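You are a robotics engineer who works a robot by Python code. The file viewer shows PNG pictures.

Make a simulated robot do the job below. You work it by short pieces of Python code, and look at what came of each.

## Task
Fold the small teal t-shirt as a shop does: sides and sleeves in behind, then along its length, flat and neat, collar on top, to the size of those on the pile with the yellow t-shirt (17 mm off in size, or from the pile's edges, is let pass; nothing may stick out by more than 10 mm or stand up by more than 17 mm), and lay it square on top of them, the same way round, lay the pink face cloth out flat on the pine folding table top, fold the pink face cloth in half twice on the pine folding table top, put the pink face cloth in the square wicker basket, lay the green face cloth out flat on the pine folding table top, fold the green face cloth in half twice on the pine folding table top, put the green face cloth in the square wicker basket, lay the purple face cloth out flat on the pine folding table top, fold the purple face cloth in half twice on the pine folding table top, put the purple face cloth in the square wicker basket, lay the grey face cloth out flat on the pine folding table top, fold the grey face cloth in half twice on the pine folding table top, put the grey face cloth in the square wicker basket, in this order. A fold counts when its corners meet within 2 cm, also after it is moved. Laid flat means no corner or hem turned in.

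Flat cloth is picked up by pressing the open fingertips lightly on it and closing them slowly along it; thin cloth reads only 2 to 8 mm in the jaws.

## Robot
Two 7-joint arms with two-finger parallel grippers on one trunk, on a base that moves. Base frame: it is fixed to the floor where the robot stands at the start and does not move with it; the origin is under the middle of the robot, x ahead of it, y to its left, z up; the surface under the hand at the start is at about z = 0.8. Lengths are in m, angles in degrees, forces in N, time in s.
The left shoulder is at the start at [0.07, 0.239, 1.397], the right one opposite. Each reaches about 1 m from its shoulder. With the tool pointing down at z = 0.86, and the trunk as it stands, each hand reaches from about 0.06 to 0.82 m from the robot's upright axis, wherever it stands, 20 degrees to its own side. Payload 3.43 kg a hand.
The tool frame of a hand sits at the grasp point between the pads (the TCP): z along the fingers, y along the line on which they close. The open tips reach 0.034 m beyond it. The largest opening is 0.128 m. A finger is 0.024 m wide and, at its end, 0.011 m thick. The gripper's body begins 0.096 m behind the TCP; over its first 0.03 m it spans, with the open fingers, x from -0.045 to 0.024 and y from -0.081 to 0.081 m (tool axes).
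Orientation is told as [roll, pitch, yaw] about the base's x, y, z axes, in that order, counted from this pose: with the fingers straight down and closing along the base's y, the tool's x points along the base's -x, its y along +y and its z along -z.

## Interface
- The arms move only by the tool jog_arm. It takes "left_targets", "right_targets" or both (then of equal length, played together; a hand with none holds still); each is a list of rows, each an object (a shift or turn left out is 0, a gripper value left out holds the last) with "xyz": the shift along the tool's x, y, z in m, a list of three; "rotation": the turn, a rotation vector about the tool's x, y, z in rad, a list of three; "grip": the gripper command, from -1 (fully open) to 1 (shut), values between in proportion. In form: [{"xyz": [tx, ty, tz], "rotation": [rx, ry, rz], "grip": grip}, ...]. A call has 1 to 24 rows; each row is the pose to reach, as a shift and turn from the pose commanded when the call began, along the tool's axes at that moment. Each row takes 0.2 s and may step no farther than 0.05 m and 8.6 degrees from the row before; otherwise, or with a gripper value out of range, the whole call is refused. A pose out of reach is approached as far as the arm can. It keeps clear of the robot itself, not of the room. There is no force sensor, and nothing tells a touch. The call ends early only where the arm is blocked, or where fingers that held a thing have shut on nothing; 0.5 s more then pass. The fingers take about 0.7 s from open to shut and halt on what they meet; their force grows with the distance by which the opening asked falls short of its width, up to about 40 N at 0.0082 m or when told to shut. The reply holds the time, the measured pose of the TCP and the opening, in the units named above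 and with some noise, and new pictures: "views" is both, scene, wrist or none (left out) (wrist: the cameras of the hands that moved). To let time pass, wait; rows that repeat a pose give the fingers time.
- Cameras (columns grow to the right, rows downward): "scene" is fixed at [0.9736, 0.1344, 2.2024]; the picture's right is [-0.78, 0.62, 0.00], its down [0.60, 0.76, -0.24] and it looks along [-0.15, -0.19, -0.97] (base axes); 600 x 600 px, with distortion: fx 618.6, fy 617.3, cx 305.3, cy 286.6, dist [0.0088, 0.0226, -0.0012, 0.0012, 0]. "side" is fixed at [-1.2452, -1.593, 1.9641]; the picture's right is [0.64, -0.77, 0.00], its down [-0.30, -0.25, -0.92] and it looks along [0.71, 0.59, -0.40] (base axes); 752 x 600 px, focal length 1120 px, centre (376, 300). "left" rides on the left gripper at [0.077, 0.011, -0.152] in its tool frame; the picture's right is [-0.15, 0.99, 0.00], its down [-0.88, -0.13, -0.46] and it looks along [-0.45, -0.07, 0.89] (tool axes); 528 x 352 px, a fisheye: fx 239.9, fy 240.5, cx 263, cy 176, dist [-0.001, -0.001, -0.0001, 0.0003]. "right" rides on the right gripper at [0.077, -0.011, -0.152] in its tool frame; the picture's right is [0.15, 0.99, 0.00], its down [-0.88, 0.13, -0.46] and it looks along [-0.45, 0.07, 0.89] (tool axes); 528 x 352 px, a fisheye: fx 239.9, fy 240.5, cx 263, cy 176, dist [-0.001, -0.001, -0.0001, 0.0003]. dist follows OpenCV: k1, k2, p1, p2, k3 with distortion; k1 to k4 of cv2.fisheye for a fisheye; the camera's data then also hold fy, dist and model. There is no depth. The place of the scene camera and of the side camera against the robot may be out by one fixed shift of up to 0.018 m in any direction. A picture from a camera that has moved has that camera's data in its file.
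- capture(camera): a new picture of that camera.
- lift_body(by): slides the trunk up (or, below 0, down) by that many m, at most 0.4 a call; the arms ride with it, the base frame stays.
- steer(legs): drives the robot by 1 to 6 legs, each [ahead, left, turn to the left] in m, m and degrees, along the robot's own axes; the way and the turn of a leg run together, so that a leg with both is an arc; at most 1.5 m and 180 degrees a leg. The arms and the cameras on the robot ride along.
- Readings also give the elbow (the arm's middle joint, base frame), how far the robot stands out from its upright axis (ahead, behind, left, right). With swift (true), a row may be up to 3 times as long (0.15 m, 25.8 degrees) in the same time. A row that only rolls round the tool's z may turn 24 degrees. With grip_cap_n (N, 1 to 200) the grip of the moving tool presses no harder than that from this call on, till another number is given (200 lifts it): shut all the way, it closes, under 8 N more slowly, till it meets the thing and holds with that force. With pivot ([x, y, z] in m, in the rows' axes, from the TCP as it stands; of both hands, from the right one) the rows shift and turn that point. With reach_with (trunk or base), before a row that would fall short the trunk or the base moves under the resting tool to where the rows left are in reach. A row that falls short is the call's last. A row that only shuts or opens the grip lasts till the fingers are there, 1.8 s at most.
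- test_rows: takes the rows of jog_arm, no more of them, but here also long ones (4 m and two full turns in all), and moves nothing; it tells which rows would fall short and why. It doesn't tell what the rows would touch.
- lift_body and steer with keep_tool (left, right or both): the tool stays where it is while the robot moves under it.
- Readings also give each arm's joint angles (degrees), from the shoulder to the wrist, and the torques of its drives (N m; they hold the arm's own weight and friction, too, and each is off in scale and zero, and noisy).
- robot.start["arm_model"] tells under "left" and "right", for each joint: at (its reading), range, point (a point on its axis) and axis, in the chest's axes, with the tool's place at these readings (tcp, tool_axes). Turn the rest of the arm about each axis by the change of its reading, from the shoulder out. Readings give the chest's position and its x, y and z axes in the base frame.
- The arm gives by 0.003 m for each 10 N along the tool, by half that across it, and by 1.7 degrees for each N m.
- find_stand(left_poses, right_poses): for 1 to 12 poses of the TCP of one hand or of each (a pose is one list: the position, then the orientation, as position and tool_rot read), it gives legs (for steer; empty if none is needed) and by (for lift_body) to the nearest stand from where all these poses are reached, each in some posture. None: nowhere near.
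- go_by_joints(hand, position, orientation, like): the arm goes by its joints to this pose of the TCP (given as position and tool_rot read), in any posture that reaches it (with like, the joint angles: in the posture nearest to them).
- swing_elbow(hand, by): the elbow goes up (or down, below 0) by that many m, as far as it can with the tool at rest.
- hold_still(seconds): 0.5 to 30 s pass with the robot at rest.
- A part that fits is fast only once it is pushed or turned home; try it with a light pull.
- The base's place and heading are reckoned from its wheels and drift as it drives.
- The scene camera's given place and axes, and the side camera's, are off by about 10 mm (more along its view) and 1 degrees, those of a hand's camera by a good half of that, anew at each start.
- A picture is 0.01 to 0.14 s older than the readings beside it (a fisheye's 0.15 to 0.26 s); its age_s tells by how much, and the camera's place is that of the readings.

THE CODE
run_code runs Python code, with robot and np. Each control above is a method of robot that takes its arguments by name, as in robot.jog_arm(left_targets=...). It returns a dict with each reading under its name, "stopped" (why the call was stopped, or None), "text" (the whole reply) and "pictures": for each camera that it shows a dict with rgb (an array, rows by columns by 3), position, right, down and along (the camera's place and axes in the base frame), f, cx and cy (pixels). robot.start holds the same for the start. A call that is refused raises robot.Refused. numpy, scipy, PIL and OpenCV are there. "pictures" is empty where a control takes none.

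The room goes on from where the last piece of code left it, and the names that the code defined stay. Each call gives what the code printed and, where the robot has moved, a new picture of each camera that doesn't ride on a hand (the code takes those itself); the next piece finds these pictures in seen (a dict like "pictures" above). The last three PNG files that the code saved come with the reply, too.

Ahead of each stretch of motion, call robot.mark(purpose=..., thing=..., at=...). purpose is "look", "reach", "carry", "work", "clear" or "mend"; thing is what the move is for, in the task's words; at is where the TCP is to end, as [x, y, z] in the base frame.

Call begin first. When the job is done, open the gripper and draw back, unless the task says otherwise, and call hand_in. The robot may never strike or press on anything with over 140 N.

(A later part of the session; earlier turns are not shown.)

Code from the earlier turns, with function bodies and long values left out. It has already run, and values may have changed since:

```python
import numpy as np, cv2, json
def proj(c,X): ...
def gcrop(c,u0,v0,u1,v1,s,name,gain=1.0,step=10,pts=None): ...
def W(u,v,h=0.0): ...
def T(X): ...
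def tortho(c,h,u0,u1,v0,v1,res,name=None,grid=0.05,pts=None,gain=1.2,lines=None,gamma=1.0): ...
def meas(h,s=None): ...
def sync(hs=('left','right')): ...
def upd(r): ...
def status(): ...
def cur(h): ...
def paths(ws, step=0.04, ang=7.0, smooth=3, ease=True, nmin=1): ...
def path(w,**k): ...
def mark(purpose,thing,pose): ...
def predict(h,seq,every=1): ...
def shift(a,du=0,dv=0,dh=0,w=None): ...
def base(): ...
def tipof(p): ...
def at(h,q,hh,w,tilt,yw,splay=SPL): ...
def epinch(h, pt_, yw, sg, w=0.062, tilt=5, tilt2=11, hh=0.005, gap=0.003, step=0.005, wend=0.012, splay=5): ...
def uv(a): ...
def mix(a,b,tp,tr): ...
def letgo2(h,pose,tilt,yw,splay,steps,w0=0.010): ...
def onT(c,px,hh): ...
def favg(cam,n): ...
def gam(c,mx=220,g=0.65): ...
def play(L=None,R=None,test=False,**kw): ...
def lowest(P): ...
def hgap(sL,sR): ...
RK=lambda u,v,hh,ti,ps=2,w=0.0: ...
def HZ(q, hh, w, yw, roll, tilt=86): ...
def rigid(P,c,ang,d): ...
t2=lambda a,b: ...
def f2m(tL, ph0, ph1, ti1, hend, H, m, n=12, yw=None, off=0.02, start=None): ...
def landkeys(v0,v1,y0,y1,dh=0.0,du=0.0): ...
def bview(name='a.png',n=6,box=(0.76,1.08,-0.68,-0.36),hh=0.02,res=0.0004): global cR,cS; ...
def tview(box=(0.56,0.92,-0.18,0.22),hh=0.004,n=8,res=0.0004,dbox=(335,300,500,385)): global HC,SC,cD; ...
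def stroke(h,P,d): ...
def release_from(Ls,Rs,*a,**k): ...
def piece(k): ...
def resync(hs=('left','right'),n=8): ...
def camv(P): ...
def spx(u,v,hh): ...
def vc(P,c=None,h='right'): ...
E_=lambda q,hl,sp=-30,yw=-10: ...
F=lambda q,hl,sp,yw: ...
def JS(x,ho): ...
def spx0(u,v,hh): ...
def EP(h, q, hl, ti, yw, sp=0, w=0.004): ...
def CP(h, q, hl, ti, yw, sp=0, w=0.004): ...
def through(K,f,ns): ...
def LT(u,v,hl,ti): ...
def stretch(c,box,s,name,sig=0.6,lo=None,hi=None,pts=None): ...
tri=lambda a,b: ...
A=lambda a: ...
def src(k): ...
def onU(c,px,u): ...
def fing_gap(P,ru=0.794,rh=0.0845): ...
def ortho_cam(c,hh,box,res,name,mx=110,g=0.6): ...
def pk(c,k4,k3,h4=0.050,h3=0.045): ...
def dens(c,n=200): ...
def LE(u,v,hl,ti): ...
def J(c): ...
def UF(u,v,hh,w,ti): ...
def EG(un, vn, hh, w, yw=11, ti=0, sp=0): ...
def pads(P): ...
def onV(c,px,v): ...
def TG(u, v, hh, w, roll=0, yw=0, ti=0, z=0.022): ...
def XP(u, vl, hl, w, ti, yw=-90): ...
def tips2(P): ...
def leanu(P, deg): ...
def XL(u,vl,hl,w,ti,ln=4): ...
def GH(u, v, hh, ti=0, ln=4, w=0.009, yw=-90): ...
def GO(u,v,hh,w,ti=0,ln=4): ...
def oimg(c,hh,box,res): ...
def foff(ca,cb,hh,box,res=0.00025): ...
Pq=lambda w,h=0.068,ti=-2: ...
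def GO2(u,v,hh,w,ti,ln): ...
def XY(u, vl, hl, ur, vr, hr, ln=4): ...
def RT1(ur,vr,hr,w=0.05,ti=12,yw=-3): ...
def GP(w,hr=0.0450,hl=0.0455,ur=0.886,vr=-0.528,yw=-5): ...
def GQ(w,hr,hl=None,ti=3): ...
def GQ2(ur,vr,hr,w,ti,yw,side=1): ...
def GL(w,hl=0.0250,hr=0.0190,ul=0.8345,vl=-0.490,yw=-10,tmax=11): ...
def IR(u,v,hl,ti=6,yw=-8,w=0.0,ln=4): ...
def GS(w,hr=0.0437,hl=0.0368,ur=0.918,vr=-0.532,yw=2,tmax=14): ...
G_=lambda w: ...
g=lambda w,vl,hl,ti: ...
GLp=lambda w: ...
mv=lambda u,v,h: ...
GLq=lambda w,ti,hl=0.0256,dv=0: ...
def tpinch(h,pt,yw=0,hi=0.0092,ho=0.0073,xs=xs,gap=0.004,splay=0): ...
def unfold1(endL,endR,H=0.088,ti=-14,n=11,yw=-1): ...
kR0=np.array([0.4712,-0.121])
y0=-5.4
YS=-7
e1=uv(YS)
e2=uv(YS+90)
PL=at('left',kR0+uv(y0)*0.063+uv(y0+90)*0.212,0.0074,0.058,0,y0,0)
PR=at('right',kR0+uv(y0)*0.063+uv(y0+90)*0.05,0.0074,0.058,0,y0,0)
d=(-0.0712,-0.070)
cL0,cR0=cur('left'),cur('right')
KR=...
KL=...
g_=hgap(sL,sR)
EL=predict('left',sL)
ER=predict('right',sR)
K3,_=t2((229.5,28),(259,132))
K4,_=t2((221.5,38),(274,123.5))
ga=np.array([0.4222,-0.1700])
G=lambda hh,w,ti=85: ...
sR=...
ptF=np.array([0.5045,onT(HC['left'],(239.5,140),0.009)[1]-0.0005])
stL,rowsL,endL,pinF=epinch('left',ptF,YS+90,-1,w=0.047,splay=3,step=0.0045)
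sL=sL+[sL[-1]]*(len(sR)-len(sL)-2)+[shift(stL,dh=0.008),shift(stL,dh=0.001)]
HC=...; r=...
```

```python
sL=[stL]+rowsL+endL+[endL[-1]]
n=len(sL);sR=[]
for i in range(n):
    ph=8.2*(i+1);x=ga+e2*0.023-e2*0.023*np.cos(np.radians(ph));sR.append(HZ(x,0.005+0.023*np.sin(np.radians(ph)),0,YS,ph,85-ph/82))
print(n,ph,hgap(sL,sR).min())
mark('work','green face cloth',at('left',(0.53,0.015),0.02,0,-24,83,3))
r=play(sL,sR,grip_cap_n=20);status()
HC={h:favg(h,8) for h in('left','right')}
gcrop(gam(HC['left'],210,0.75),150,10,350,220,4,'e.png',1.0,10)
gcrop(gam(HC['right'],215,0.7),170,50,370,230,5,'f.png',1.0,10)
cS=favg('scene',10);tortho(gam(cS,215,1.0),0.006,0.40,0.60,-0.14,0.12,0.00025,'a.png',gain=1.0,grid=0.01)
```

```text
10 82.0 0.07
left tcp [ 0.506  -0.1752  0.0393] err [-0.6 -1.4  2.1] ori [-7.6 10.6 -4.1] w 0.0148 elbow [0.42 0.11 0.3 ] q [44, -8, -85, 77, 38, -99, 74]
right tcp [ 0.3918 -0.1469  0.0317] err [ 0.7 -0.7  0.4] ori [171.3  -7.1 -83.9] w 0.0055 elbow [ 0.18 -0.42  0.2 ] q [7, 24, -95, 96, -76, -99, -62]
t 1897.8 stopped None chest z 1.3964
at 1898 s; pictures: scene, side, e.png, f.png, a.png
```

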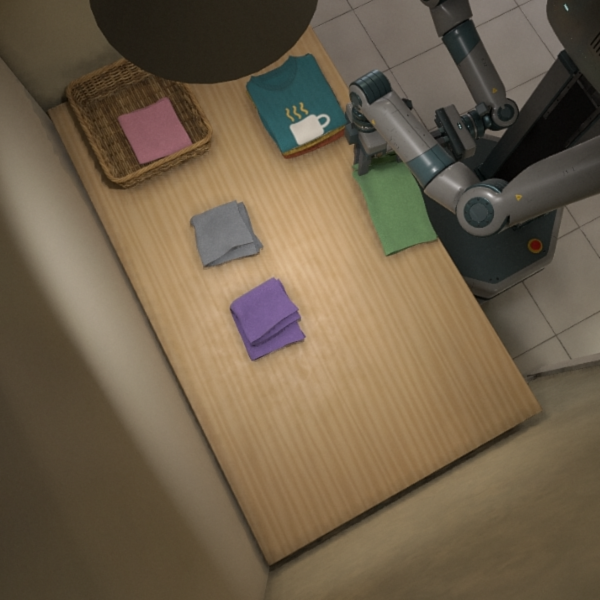

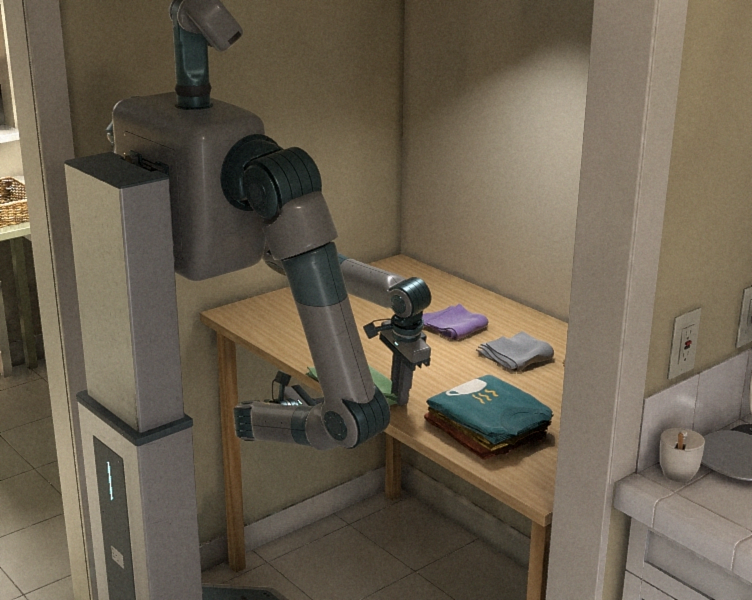

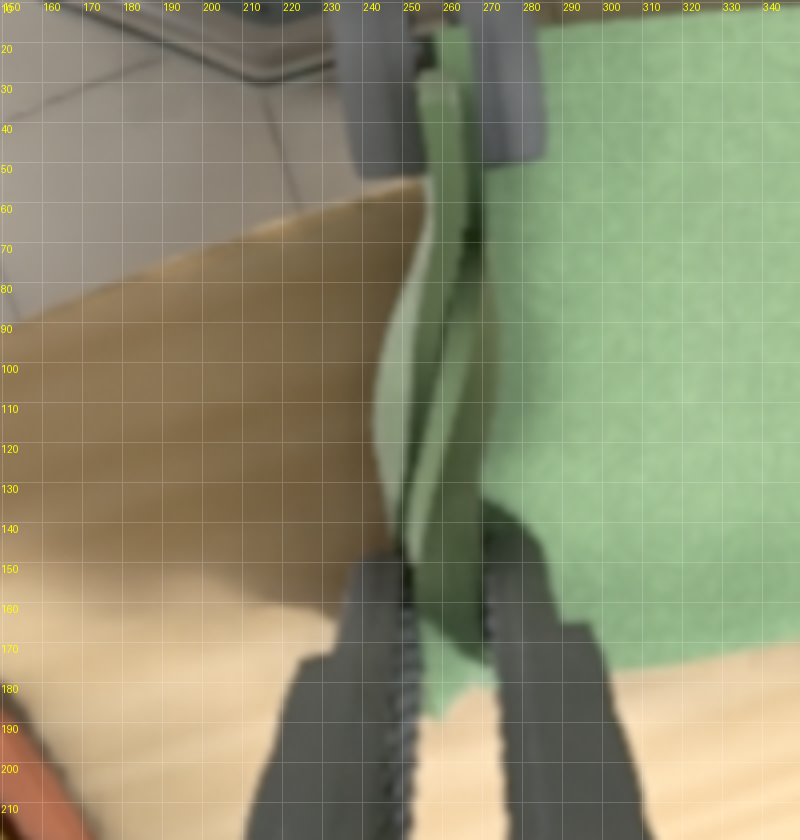

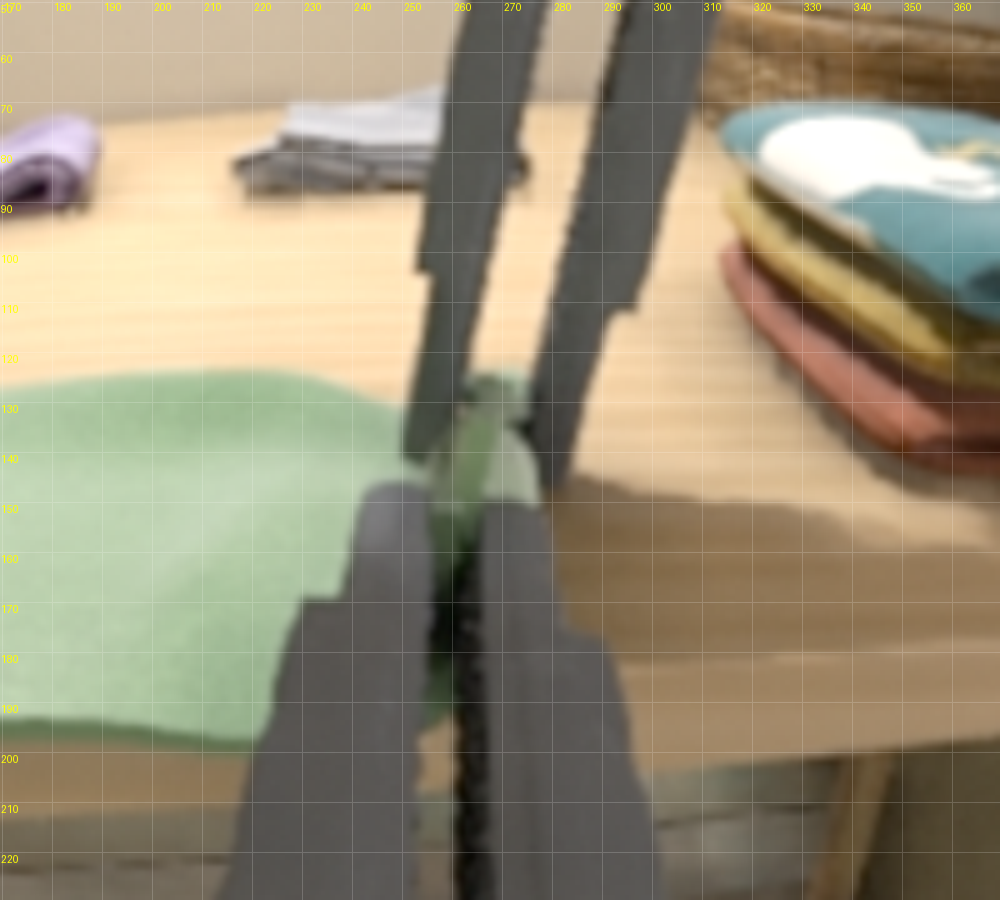

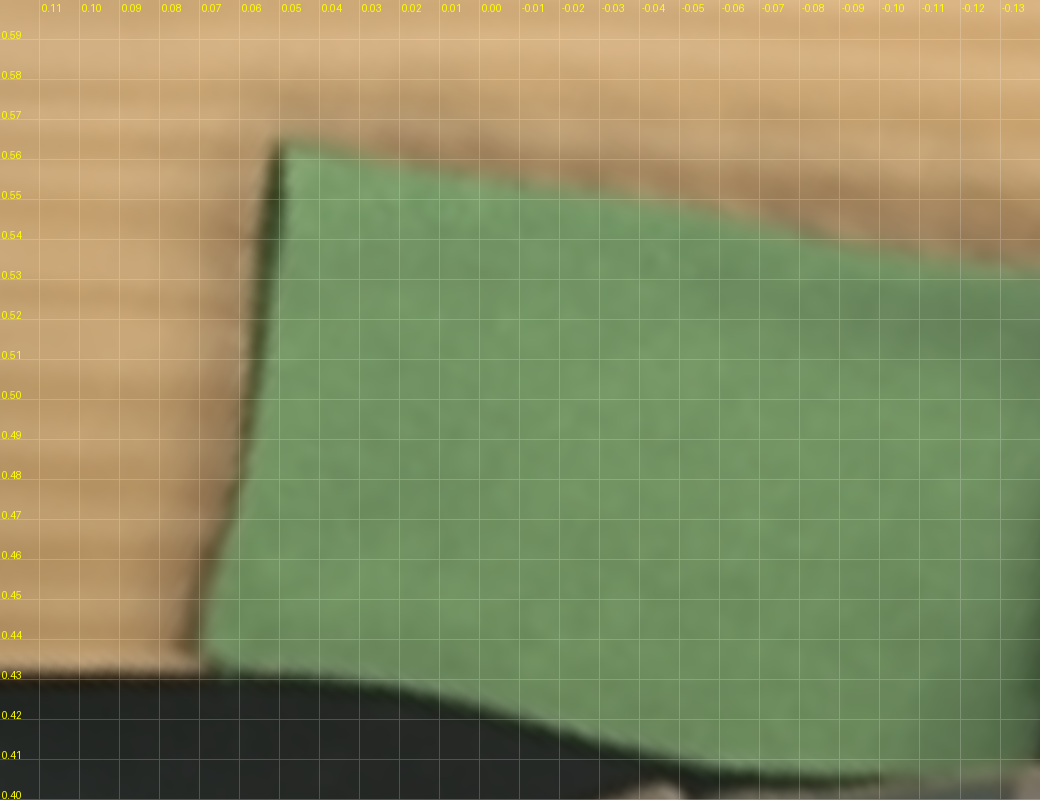

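```python
tL=np.array([0.532,0.014])
sL,sR=f2m(tL,82,140,-22,0.028,0.062,1,n=14)
print(tipof(cur('left')).round(4),tipof(sR[-1]).round(4),hgap(sL,sR).min());EL=predict('left',sL);ER=predict('right',sR);r=play(sL,sR,test=True)
if 'every row' in r['text'] and EL[:,1].max()<0.475:
    r=play(sL,sR,grip_cap_n=16);status()
    HC={h:favg(h,8) for h in('left','right')}
    gcrop(gam(HC['left'],200,0.7),170,0,390,210,5,'e.png',1.0,10)
    gcrop(gam(HC['right'],215,0.7),160,70,340,250,6,'f.png',1.0,10)
    cS=favg('scene',10);tortho(gam(cS,215,1.0),0.010,0.40,0.60,-0.14,0.12,0.00025,'a.png',gain=1.0,grid=0.01)
```

```text
[ 0.5091 -0.1676  0.0039] [0.4483 0.0378 0.0429] 0.069
left elbow v range 0.14 0.4 h min 0.3 end [0.35 0.4  0.3 ] q [35, 32, -66, 104, 55, -71, 53] res 0.0
right elbow v range -0.42 -0.25 h min 0.18 end [ 0.21 -0.25  0.18] q [12, 0, -99, 78, -68, -102, -125] res 0.0
test 14 rows: every row is in reach
left tcp [0.5311 0.0289 0.0597] err [-0.7  2.1  0.2] ori [ -6.3 -22.   -0.5] w 0.0142 elbow [0.35 0.4  0.3 ] q [35, 32, -67, 105, 55, -72, 54]
right tcp [0.416  0.0419 0.0469] err [1.3 0.  0.5] ori [-131.1   -7.1  -83.7] w 0.0055 elbow [ 0.18 -0.25  0.17] q [7, 1, -92, 79, -75, -97, -127]
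t 1902.0 stopped None chest z 1.3962
at 1902 s; pictures: scene, side, e.png, f.png, a.png
```

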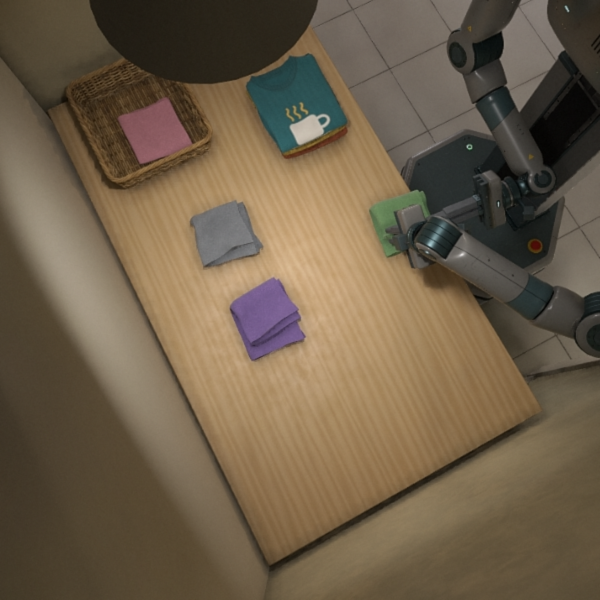

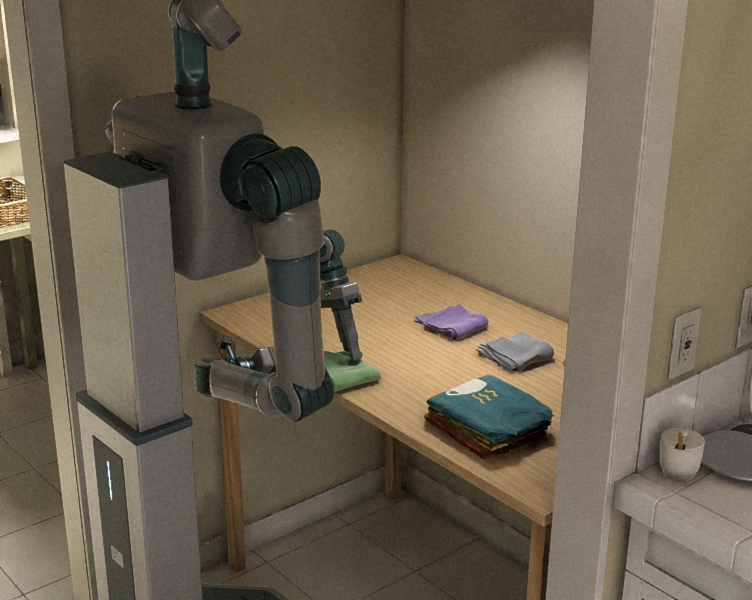

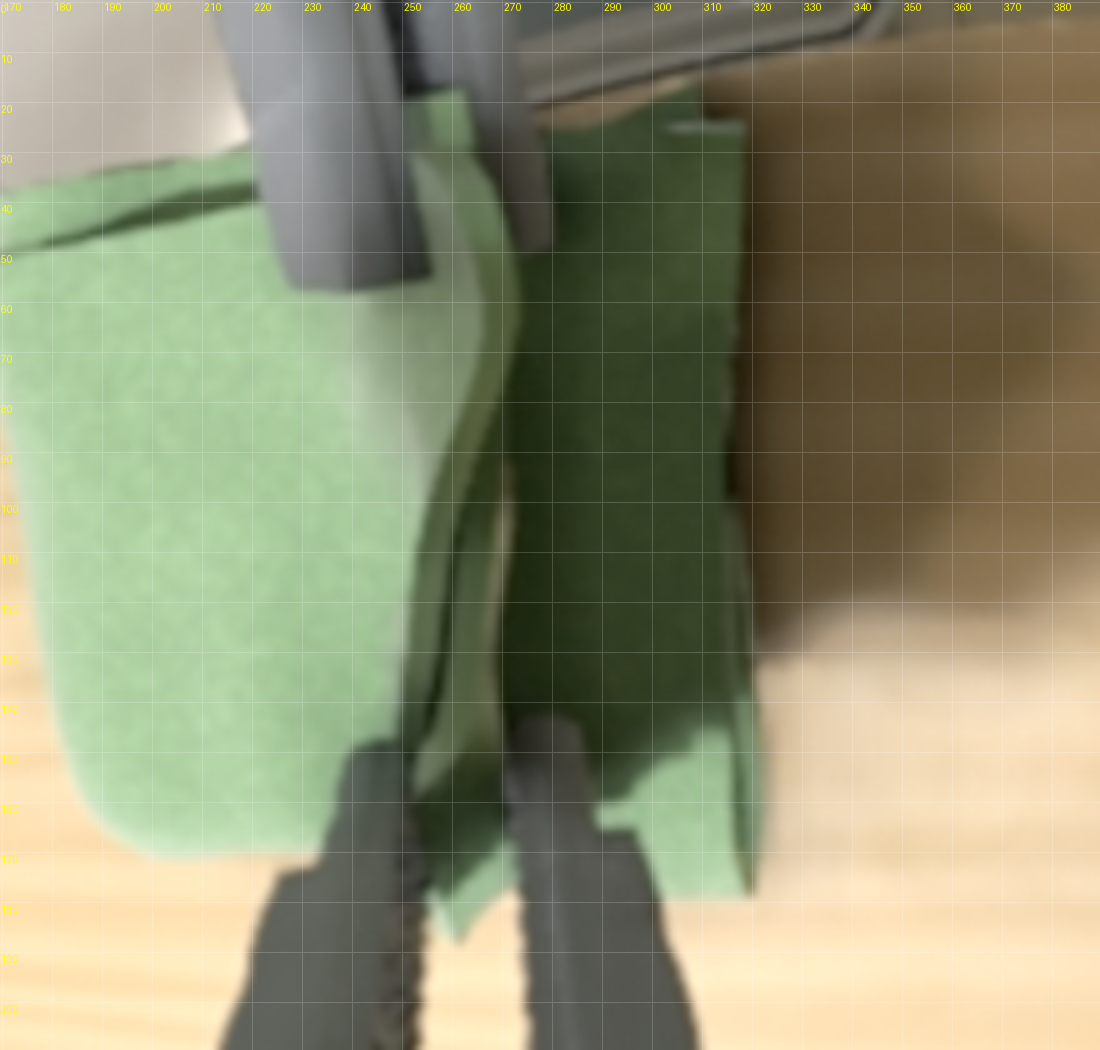

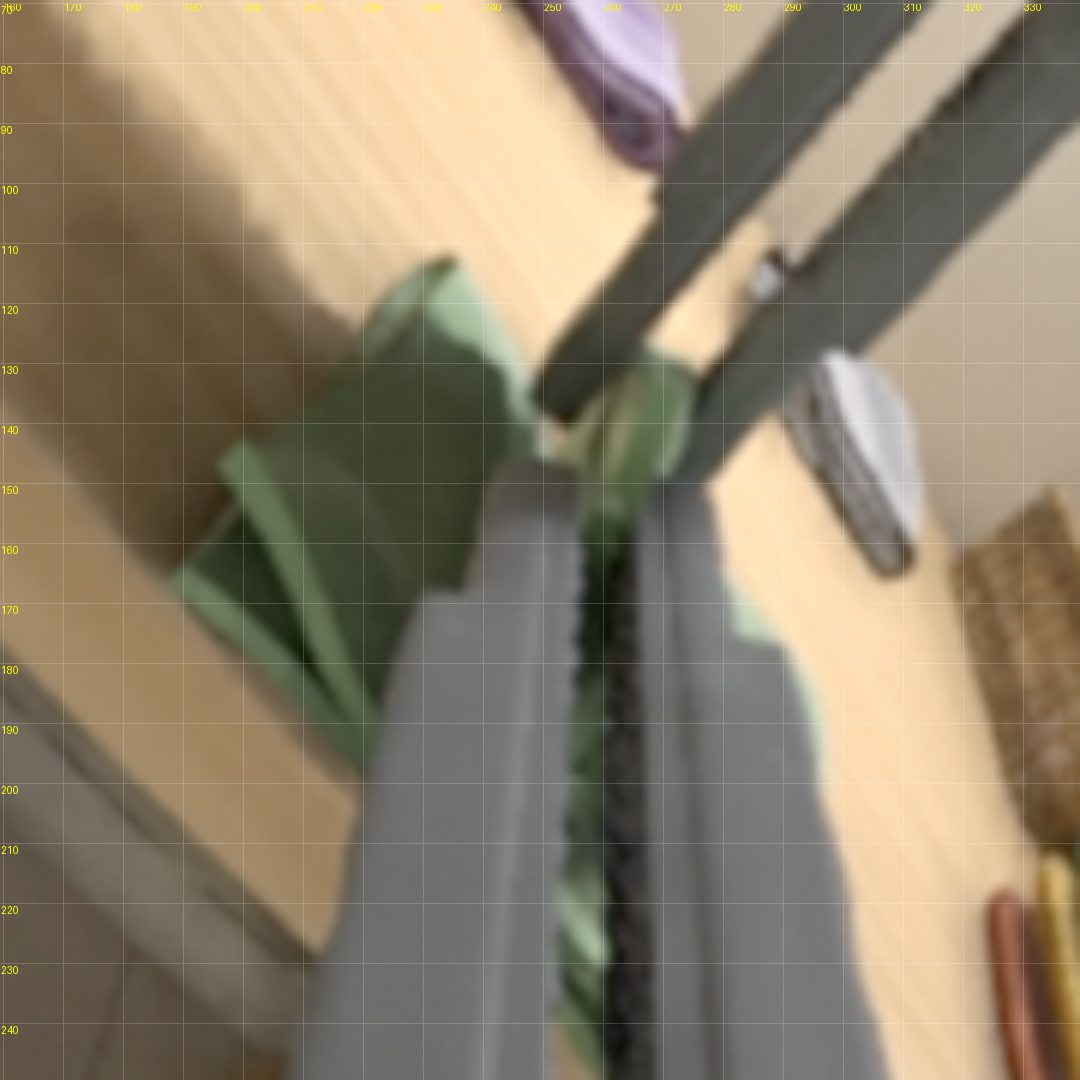

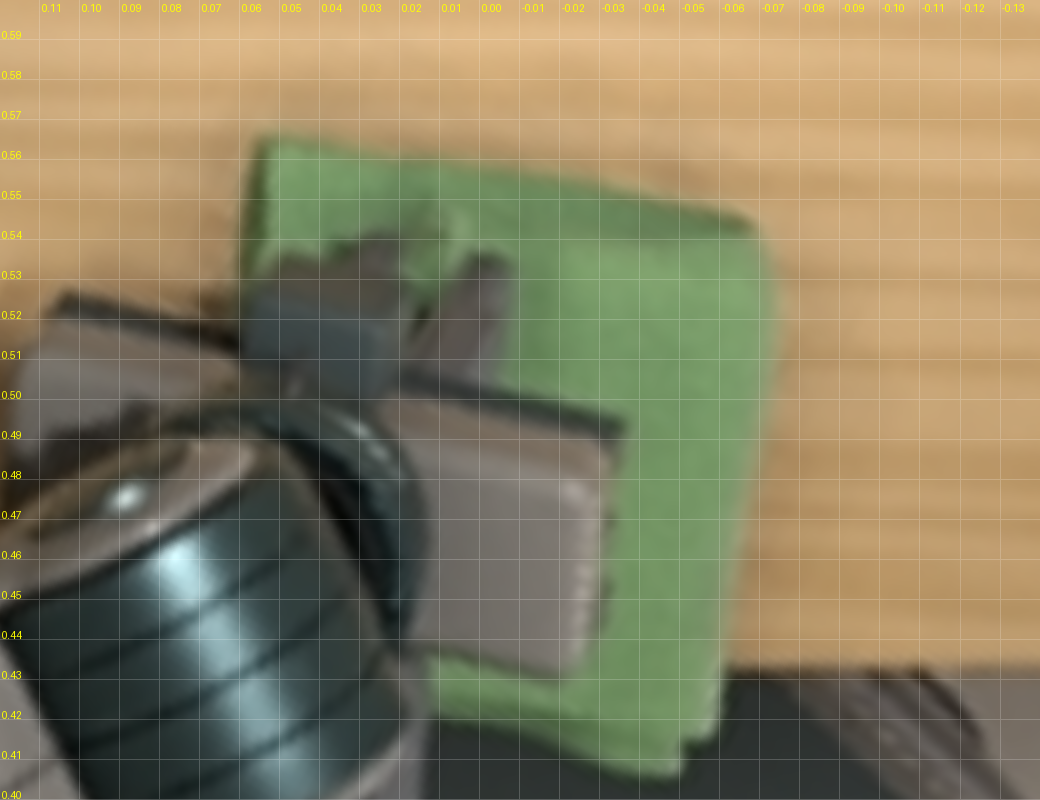

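```python
K2,res=t2((318.5,24.5),(198,144.5));K1,res1=t2((309.5,16.5),(189,165));print('k2',K2,res,'k1',K1,res1,'crease L',t2((320.5,179),(233,113)))
print('upper crease',t2((261.5,188),(272,130)),tipof(cur('left')),tipof(cur('right')))
pm,Rm=meas('right')[:2]
for nm,x,z,y_ in (('k3',0.0172,0.034-0.0203,0.0),('k4',0.0264,0.034-0.0141,0.0)):
    X=pm+Rm@np.array([x,y_,z]);print(nm,T(X).round(4),proj(HC['left'],X[None])[0].round(1),proj(HC['right'],X[None])[0].round(1))
gcrop(gam(HC['left'],150,0.7),235,5,335,70,11,'e.png',1.0,5)
gcrop(gam(HC['right'],150,0.7),235,115,290,175,16,'f.png',1.0,5)
```

```text
k2 [0.44   0.0775 0.0171] [0.0016, 0.0016] k1 [0.4315 0.0707 0.0048] [0.0018, 0.0018] crease L (array([0.5639, 0.0532, 0.0111]), [0.0026, 0.0026])
upper crease (array([0.5516, 0.0126, 0.0424]), [0.0018, 0.0018]) [0.532 0.014 0.028] [0.44827149 0.03776368 0.0428629 ]
k3 [0.4323 0.0531 0.0565] [258.2  18.8] [259.2 148.2]
k4 [0.44   0.0592 0.0617] [268.6  28.1] [261.3 132.8]
at 1902 s; pictures: e.png, f.png
```

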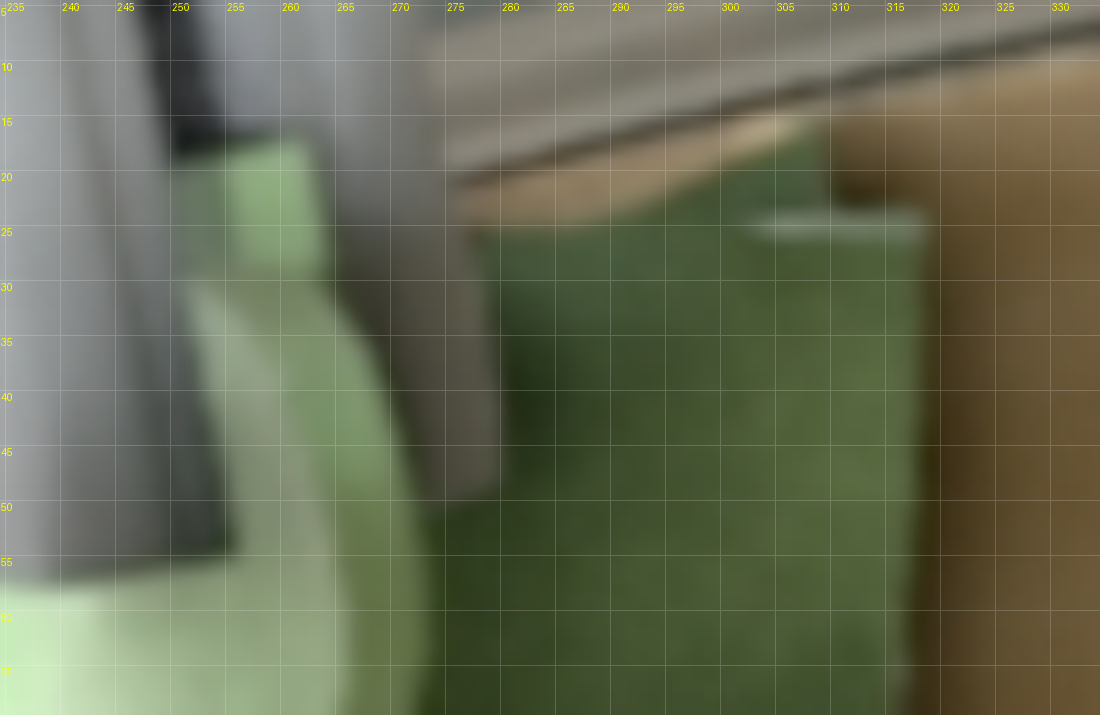

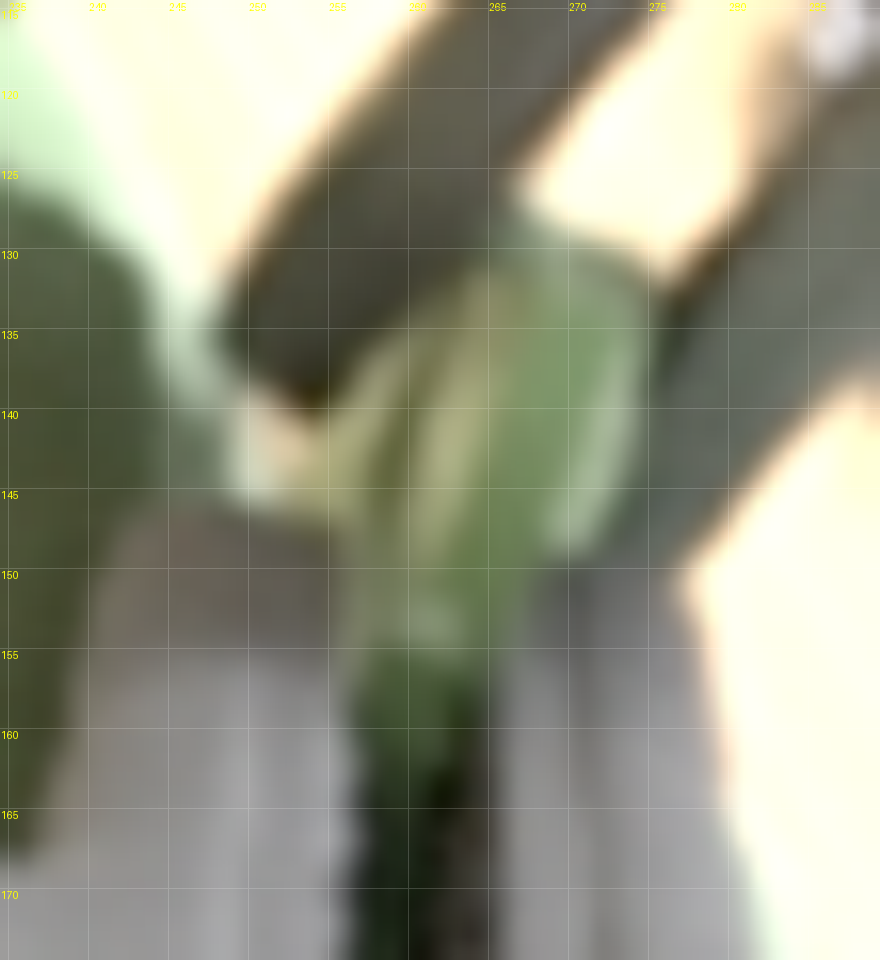

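```python
for nm,a,b in(('k4',(259,29.5),(261,153)),('k4b',(262,30),(261,149)),('k3',(260,17.5),(259,157)),('k3b',(260,17.5),(258,150))):
    X,res=t2(a,b);print(nm,X,res,(Rm.T@(W(*X)-pm)).round(4))
for x in(0.012,0.016,0.020,0.024,0.028):
    for y_ in(-0.002,0.003):
        X=pm+Rm@np.array([x,y_,0.020]);print(x,y_,proj(HC['left'],X[None])[0].round(1),proj(HC['right'],X[None])[0].round(1))
for y_ in(-0.003,0.003,-0.014,0.014):
    X=pm+Rm@np.array([0.012,y_,0.034]);print('finger corner',y_,proj(HC['left'],X[None])[0].round(1),proj(HC['right'],X[None])[0].round(1))
```

```text
k4 [0.4374 0.0486 0.0532] [0.0019, 0.0019] [0.0126 0.0005 0.0196]
k4b [0.4384 0.0508 0.0546] [0.0018, 0.0018] [0.0153 0.0001 0.0202]
k3 [0.4303 0.0506 0.0527] [0.0023, 0.0023] [ 0.0126 -0.0012  0.0124]
k3b [0.4314 0.0533 0.0551] [0.0005, 0.0005] [ 0.0163 -0.0012  0.0129]
0.012 -0.002 [259.1  29.3] [255.4 151.4]
0.012 0.003 [251.5  30.8] [262.3 152.4]
0.016 -0.002 [262.4  28.9] [256.3 146.2]
0.016 0.003 [254.7  30.4] [263.2 147.2]
0.02 -0.002 [265.9  28.4] [257.1 140.9]
0.02 0.003 [258.   29.9] [264.1 142. ]
0.024 -0.002 [269.6  28. ] [257.9 135.6]
0.024 0.003 [261.5  29.5] [265.  136.6]
0.028 -0.002 [273.4  27.5] [258.8 130.2]
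0.028 0.003 [265.2  29. ] [266.  131.2]
finger corner -0.003 [265.   51.3] [254.6 144.6]
finger corner 0.003 [256.2  53.4] [262.3 145.8]
finger corner -0.014 [280.3  47.7] [240.4 142.6]
finger corner 0.014 [239.3  57.9] [276.3 147.9]
at 1902 s; pictures: none, as the robot has not moved
```

```python
gb=np.array([0.4465,0.0470])
Lc,Rc=cur('left'),cur('right')
Ld=shift(Lc,0.003,0.005,-0.005)
rel=letgo2('left',Ld,-22,YS+90,3,[(0.003,0.001,0.024,-22),(0.008,0.002,0.036,-21),(0.016,0.004,0.046,-18),(0.028,0.008,0.052,-15),(0.038,0.018,0.054,-11),(0.040,0.038,0.052,-8)],w0=0.014)
sL=[Ld]+rel
Rt=HZ(gb,0.032,0,-6,172,84);sR=[mix(Rc,Rt,0.25,0.05),mix(Rc,Rt,0.4,0.12)]+[mix(Rc,Rt,0.4+0.6*t,0.12+0.88*t) for t in np.linspace(0.2,1,5)]
print(hgap(sL,sR).min(),[tips2(p) for p in sL[:3]]);EL=predict('left',sL);ER=predict('right',sR);r=play(sL,sR,test=True)
if 'every row' in r['text'] and EL[:,1].max()<0.475:
    mark('work','green face cloth',sR[-1]);r=play(sL,sR);status()
    HC={h:favg(h,10) for h in('left','right')}
    gcrop(gam(HC['left'],200,0.7),110,10,330,210,5,'e.png',1.0,10)
    gcrop(gam(HC['right'],215,0.7),180,70,340,250,6,'f.png',1.0,10)
    cS=favg('scene',10);tortho(gam(cS,215,1.0),0.014,0.40,0.60,-0.14,0.12,0.00025,'a.png',gain=1.0,grid=0.01)
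```

```text
0.073 [[[0.535, 0.019, 0.023], [0.535, 0.019, 0.023]], [[0.5362, 0.0284, 0.0214], [0.5334, 0.0063, 0.0304]], [[0.5368, 0.0334, 0.0224], [0.5327, 0.0, 0.0353]]]
left elbow v range 0.38 0.4 h min 0.3 end [0.38 0.38 0.32] q [42, 29, -70, 109, 50, -87, 62] res 0.0002
right elbow v range -0.25 -0.24 h min 0.17 end [ 0.19 -0.24  0.18] q [9, -1, -95, 76, -72, -98, -156] res 0.0001
test 7 rows: every row is in reach
left tcp [0.5357 0.0456 0.0954] err [-0.7  1.1 -0.2] ori [-6.5 -8.3 -2.1] w 0.0516 elbow [0.38 0.39 0.31] q [41, 29, -70, 110, 50, -88, 63]
right tcp [0.4139 0.0496 0.0358] err [ 1.  -1.   0.2] ori [-98.6  -6.1 -83.9] w 0.0055 elbow [ 0.19 -0.24  0.17] q [9, 0, -95, 76, -72, -98, -157]
t 1904.8 stopped None chest z 1.3959
at 1905 s; pictures: scene, side, e.png, f.png, a.png
```

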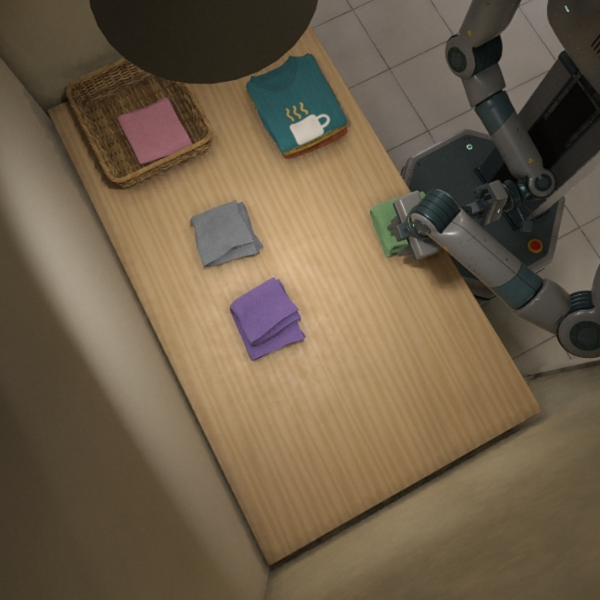

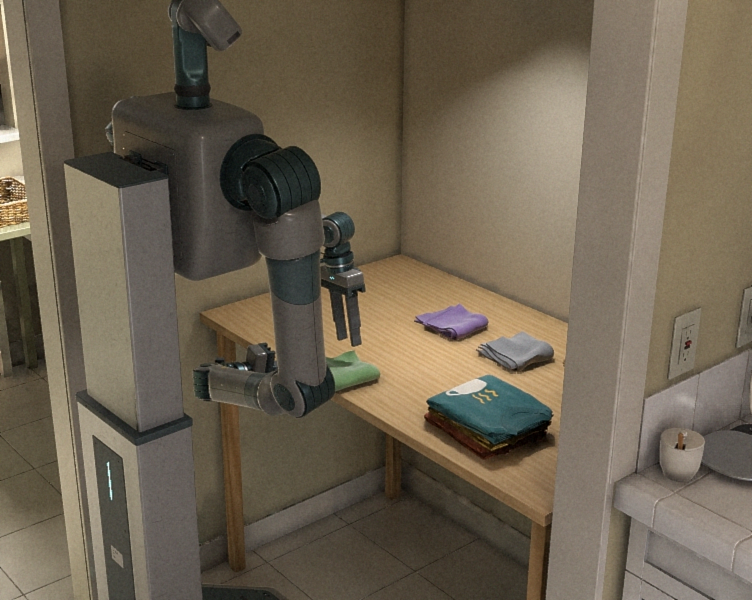

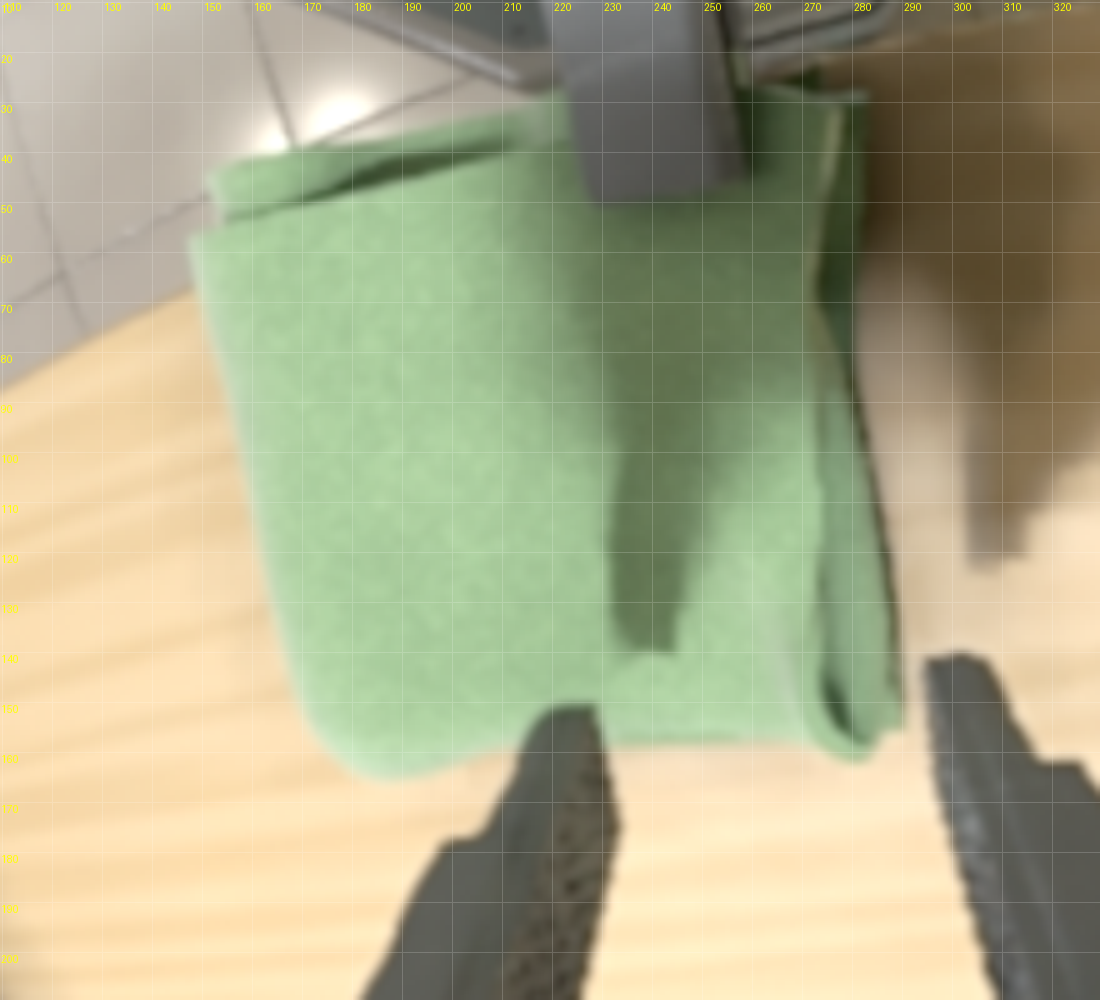

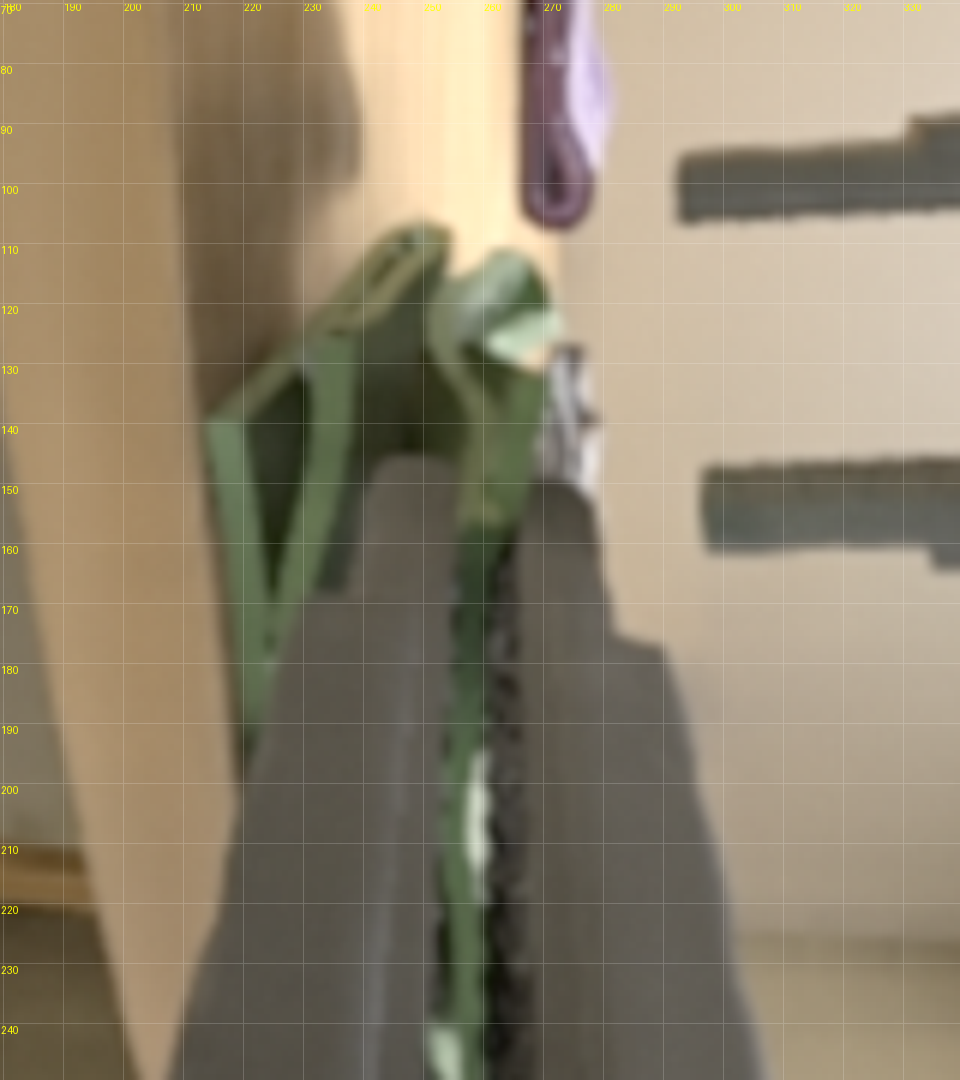

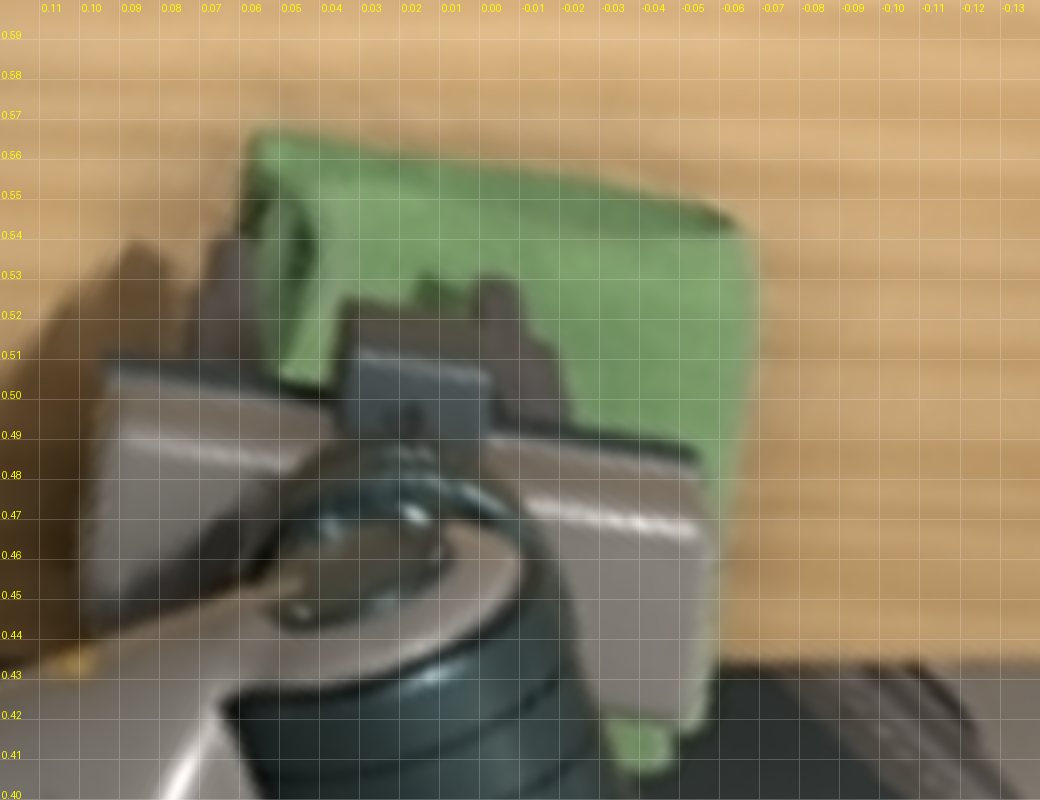

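```python
print('k4',t2((277.5,31),(267,131.5)),'k2',t2((283.5,28.5),(235,125)),'k1',t2((274,23.5),(216.5,139.5)))
print('upper crease',t2((281,161),(263,112)),'lower crease',t2((290,155.5),(250,107)))
pm,Rm=meas('right')[:2]
for nm,x,z,y_ in (('k3',0.0172,0.034-0.0203,-0.002),('k4',0.0264,0.034-0.0141,0.002)):
    X=pm+Rm@np.array([x,y_,z]);print(nm,T(X).round(4),proj(HC['left'],X[None])[0].round(1),proj(HC['right'],X[None])[0].round(1))
gcrop(gam(HC['left'],120,0.7),240,10,295,60,18,'e.png',1.0,5)
```

```text
k4 (array([0.4425, 0.0737, 0.0398]), [0.0014, 0.0014]) k2 (array([0.4402, 0.0783, 0.0173]), [0.001, 0.001]) k1 (array([0.4323, 0.0705, 0.0051]), [0.0014, 0.0014])
upper crease (array([0.5615, 0.0476, 0.0249]), [0.0003, 0.0003]) lower crease (array([0.5647, 0.054 , 0.0086]), [0.0011, 0.0011])
k3 [0.4293 0.0653 0.0348] [261.5  18.6] [257.6 147.9]
k4 [0.4369 0.0731 0.0393] [273.   24.4] [265.5 133.3]
at 1905 s; pictures: e.png
```

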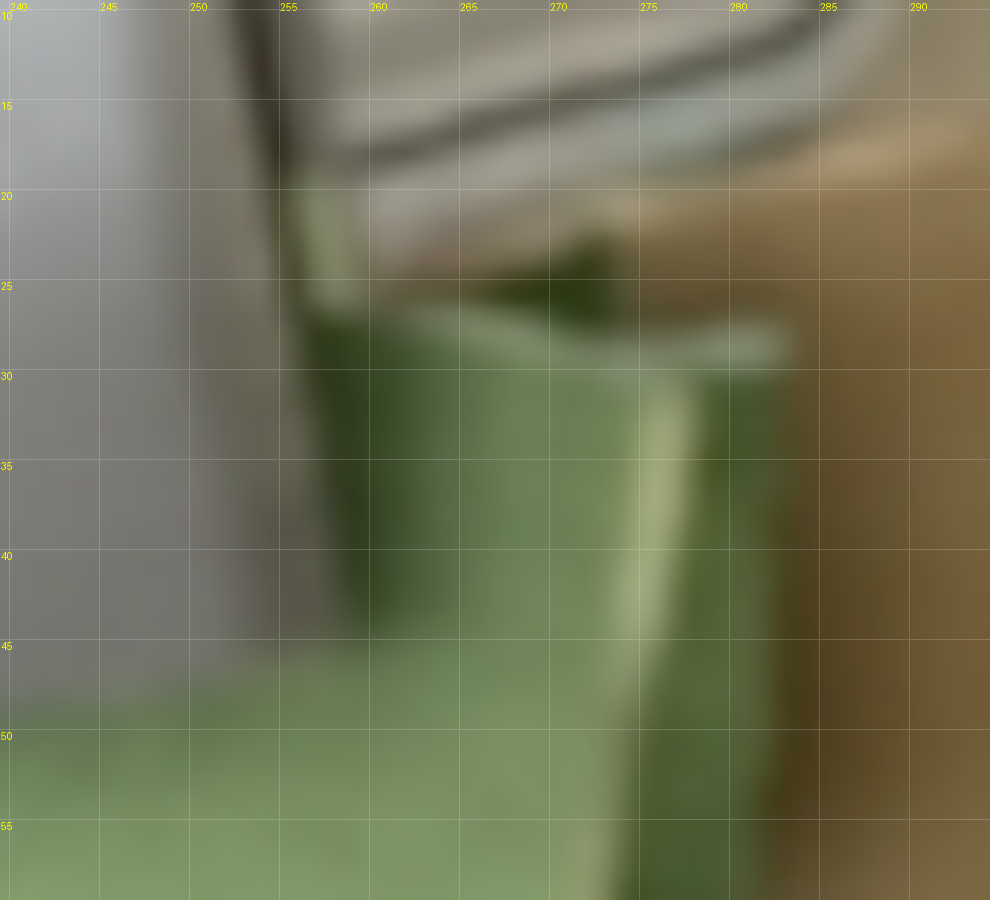

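```python
e1=uv(-6);e2=uv(84)
pc_=np.array([0.510,0.008])
PIN=at('left',pc_,0.0160,0.046,0,85,3)
sL=path([cur('left'),shift(PIN,dh=0.022),PIN],step=0.014)
q0_=tipof(cur('right'))[:2];q=q0_+np.array([-0.001,0.0])
sR=[HZ(q0_+(q-q0_)*min(1,(i+1)/2),0.032,0,-6,172,84) for i in range(len(sL)-2)]+[HZ(q,0.030,0,-6,174,84),HZ(q,0.028,0,-6,176,84)]
sR+=[HZ(q,0.031,0.012,-6,178,84),HZ(q-0.002*e1,0.034,0.018,-6,179,84),HZ(q-0.012*e1,0.0345,0.020,-6,180,84),HZ(q-0.028*e1,0.034,0.022,-6,180,84),HZ(q-0.048*e1,0.031,0.03,-5,177,83),HZ((0.375,0.043),0.024,0.04,-4,170,81)]
n1=len(sR);sL=sL+[PIN]*(n1-1-len(sL))+[shift(PIN,dh=0.006),shift(PIN,dh=0.016),shift(PIN,dh=0.026)]
q2=np.array([0.366,0.016])
sR+=[HZ(q2,0.0115,0.064,-2,163,79)]+[HZ(q2,0.0115,0.064,-2,ro,79) for ro in np.linspace(163,0,8)[1:]]
print(len(sL),len(sR),hgap(sL,sR).min());predict('right',sR);EL=predict('left',sL);r=play(sL,sR,test=True)
if 'every row' in r['text']:
    mark('clear','green face cloth',sR[-1]);r=play(sL,sR);r=robot.hold_still(seconds=0.6);upd(r);status()
    HC={h:favg(h,10) for h in('left','right')}
    gcrop(gam(HC['left'],200,0.7),140,10,360,210,5,'e.png',1.0,10)
    gcrop(gam(HC['right'],215,0.7),190,50,310,230,6,'f.png',1.0,10)
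    cS=favg('scene',10);tortho(gam(cS,215,1.0),0.014,0.40,0.60,-0.14,0.12,0.00025,'a.png',gain=1.0,grid=0.01)
```

```text
15 21 0.052
right elbow v range -0.3 -0.24 h min 0.17 end [ 0.1  -0.3   0.17] q [-3, 6, -89, 84, -82, -90, 13] res 0.0001
left elbow v range 0.33 0.38 h min 0.29 end [0.39 0.33 0.29] q [41, 21, -75, 108, 42, -96, 71] res 0.0002
test 21 rows: every row is in reach
left tcp [0.5071 0.0088 0.0758] err [-1.2  0.6 -0.2] ori [-5.  -0.1 -2.9] w 0.0458 elbow [0.39 0.33 0.29] q [41, 22, -76, 109, 42, -96, 72]
right tcp [0.3339 0.0158 0.0189] err [ 1.2 -1.4  0.9] ori [ 89.6  -2.1 -79. ] w 0.0638 elbow [ 0.1  -0.3   0.17] q [-4, 6, -88, 84, -83, -90, 13]
t 1910.2 stopped None chest z 1.3964
at 1910 s; pictures: scene, side, e.png, f.png, a.png
```

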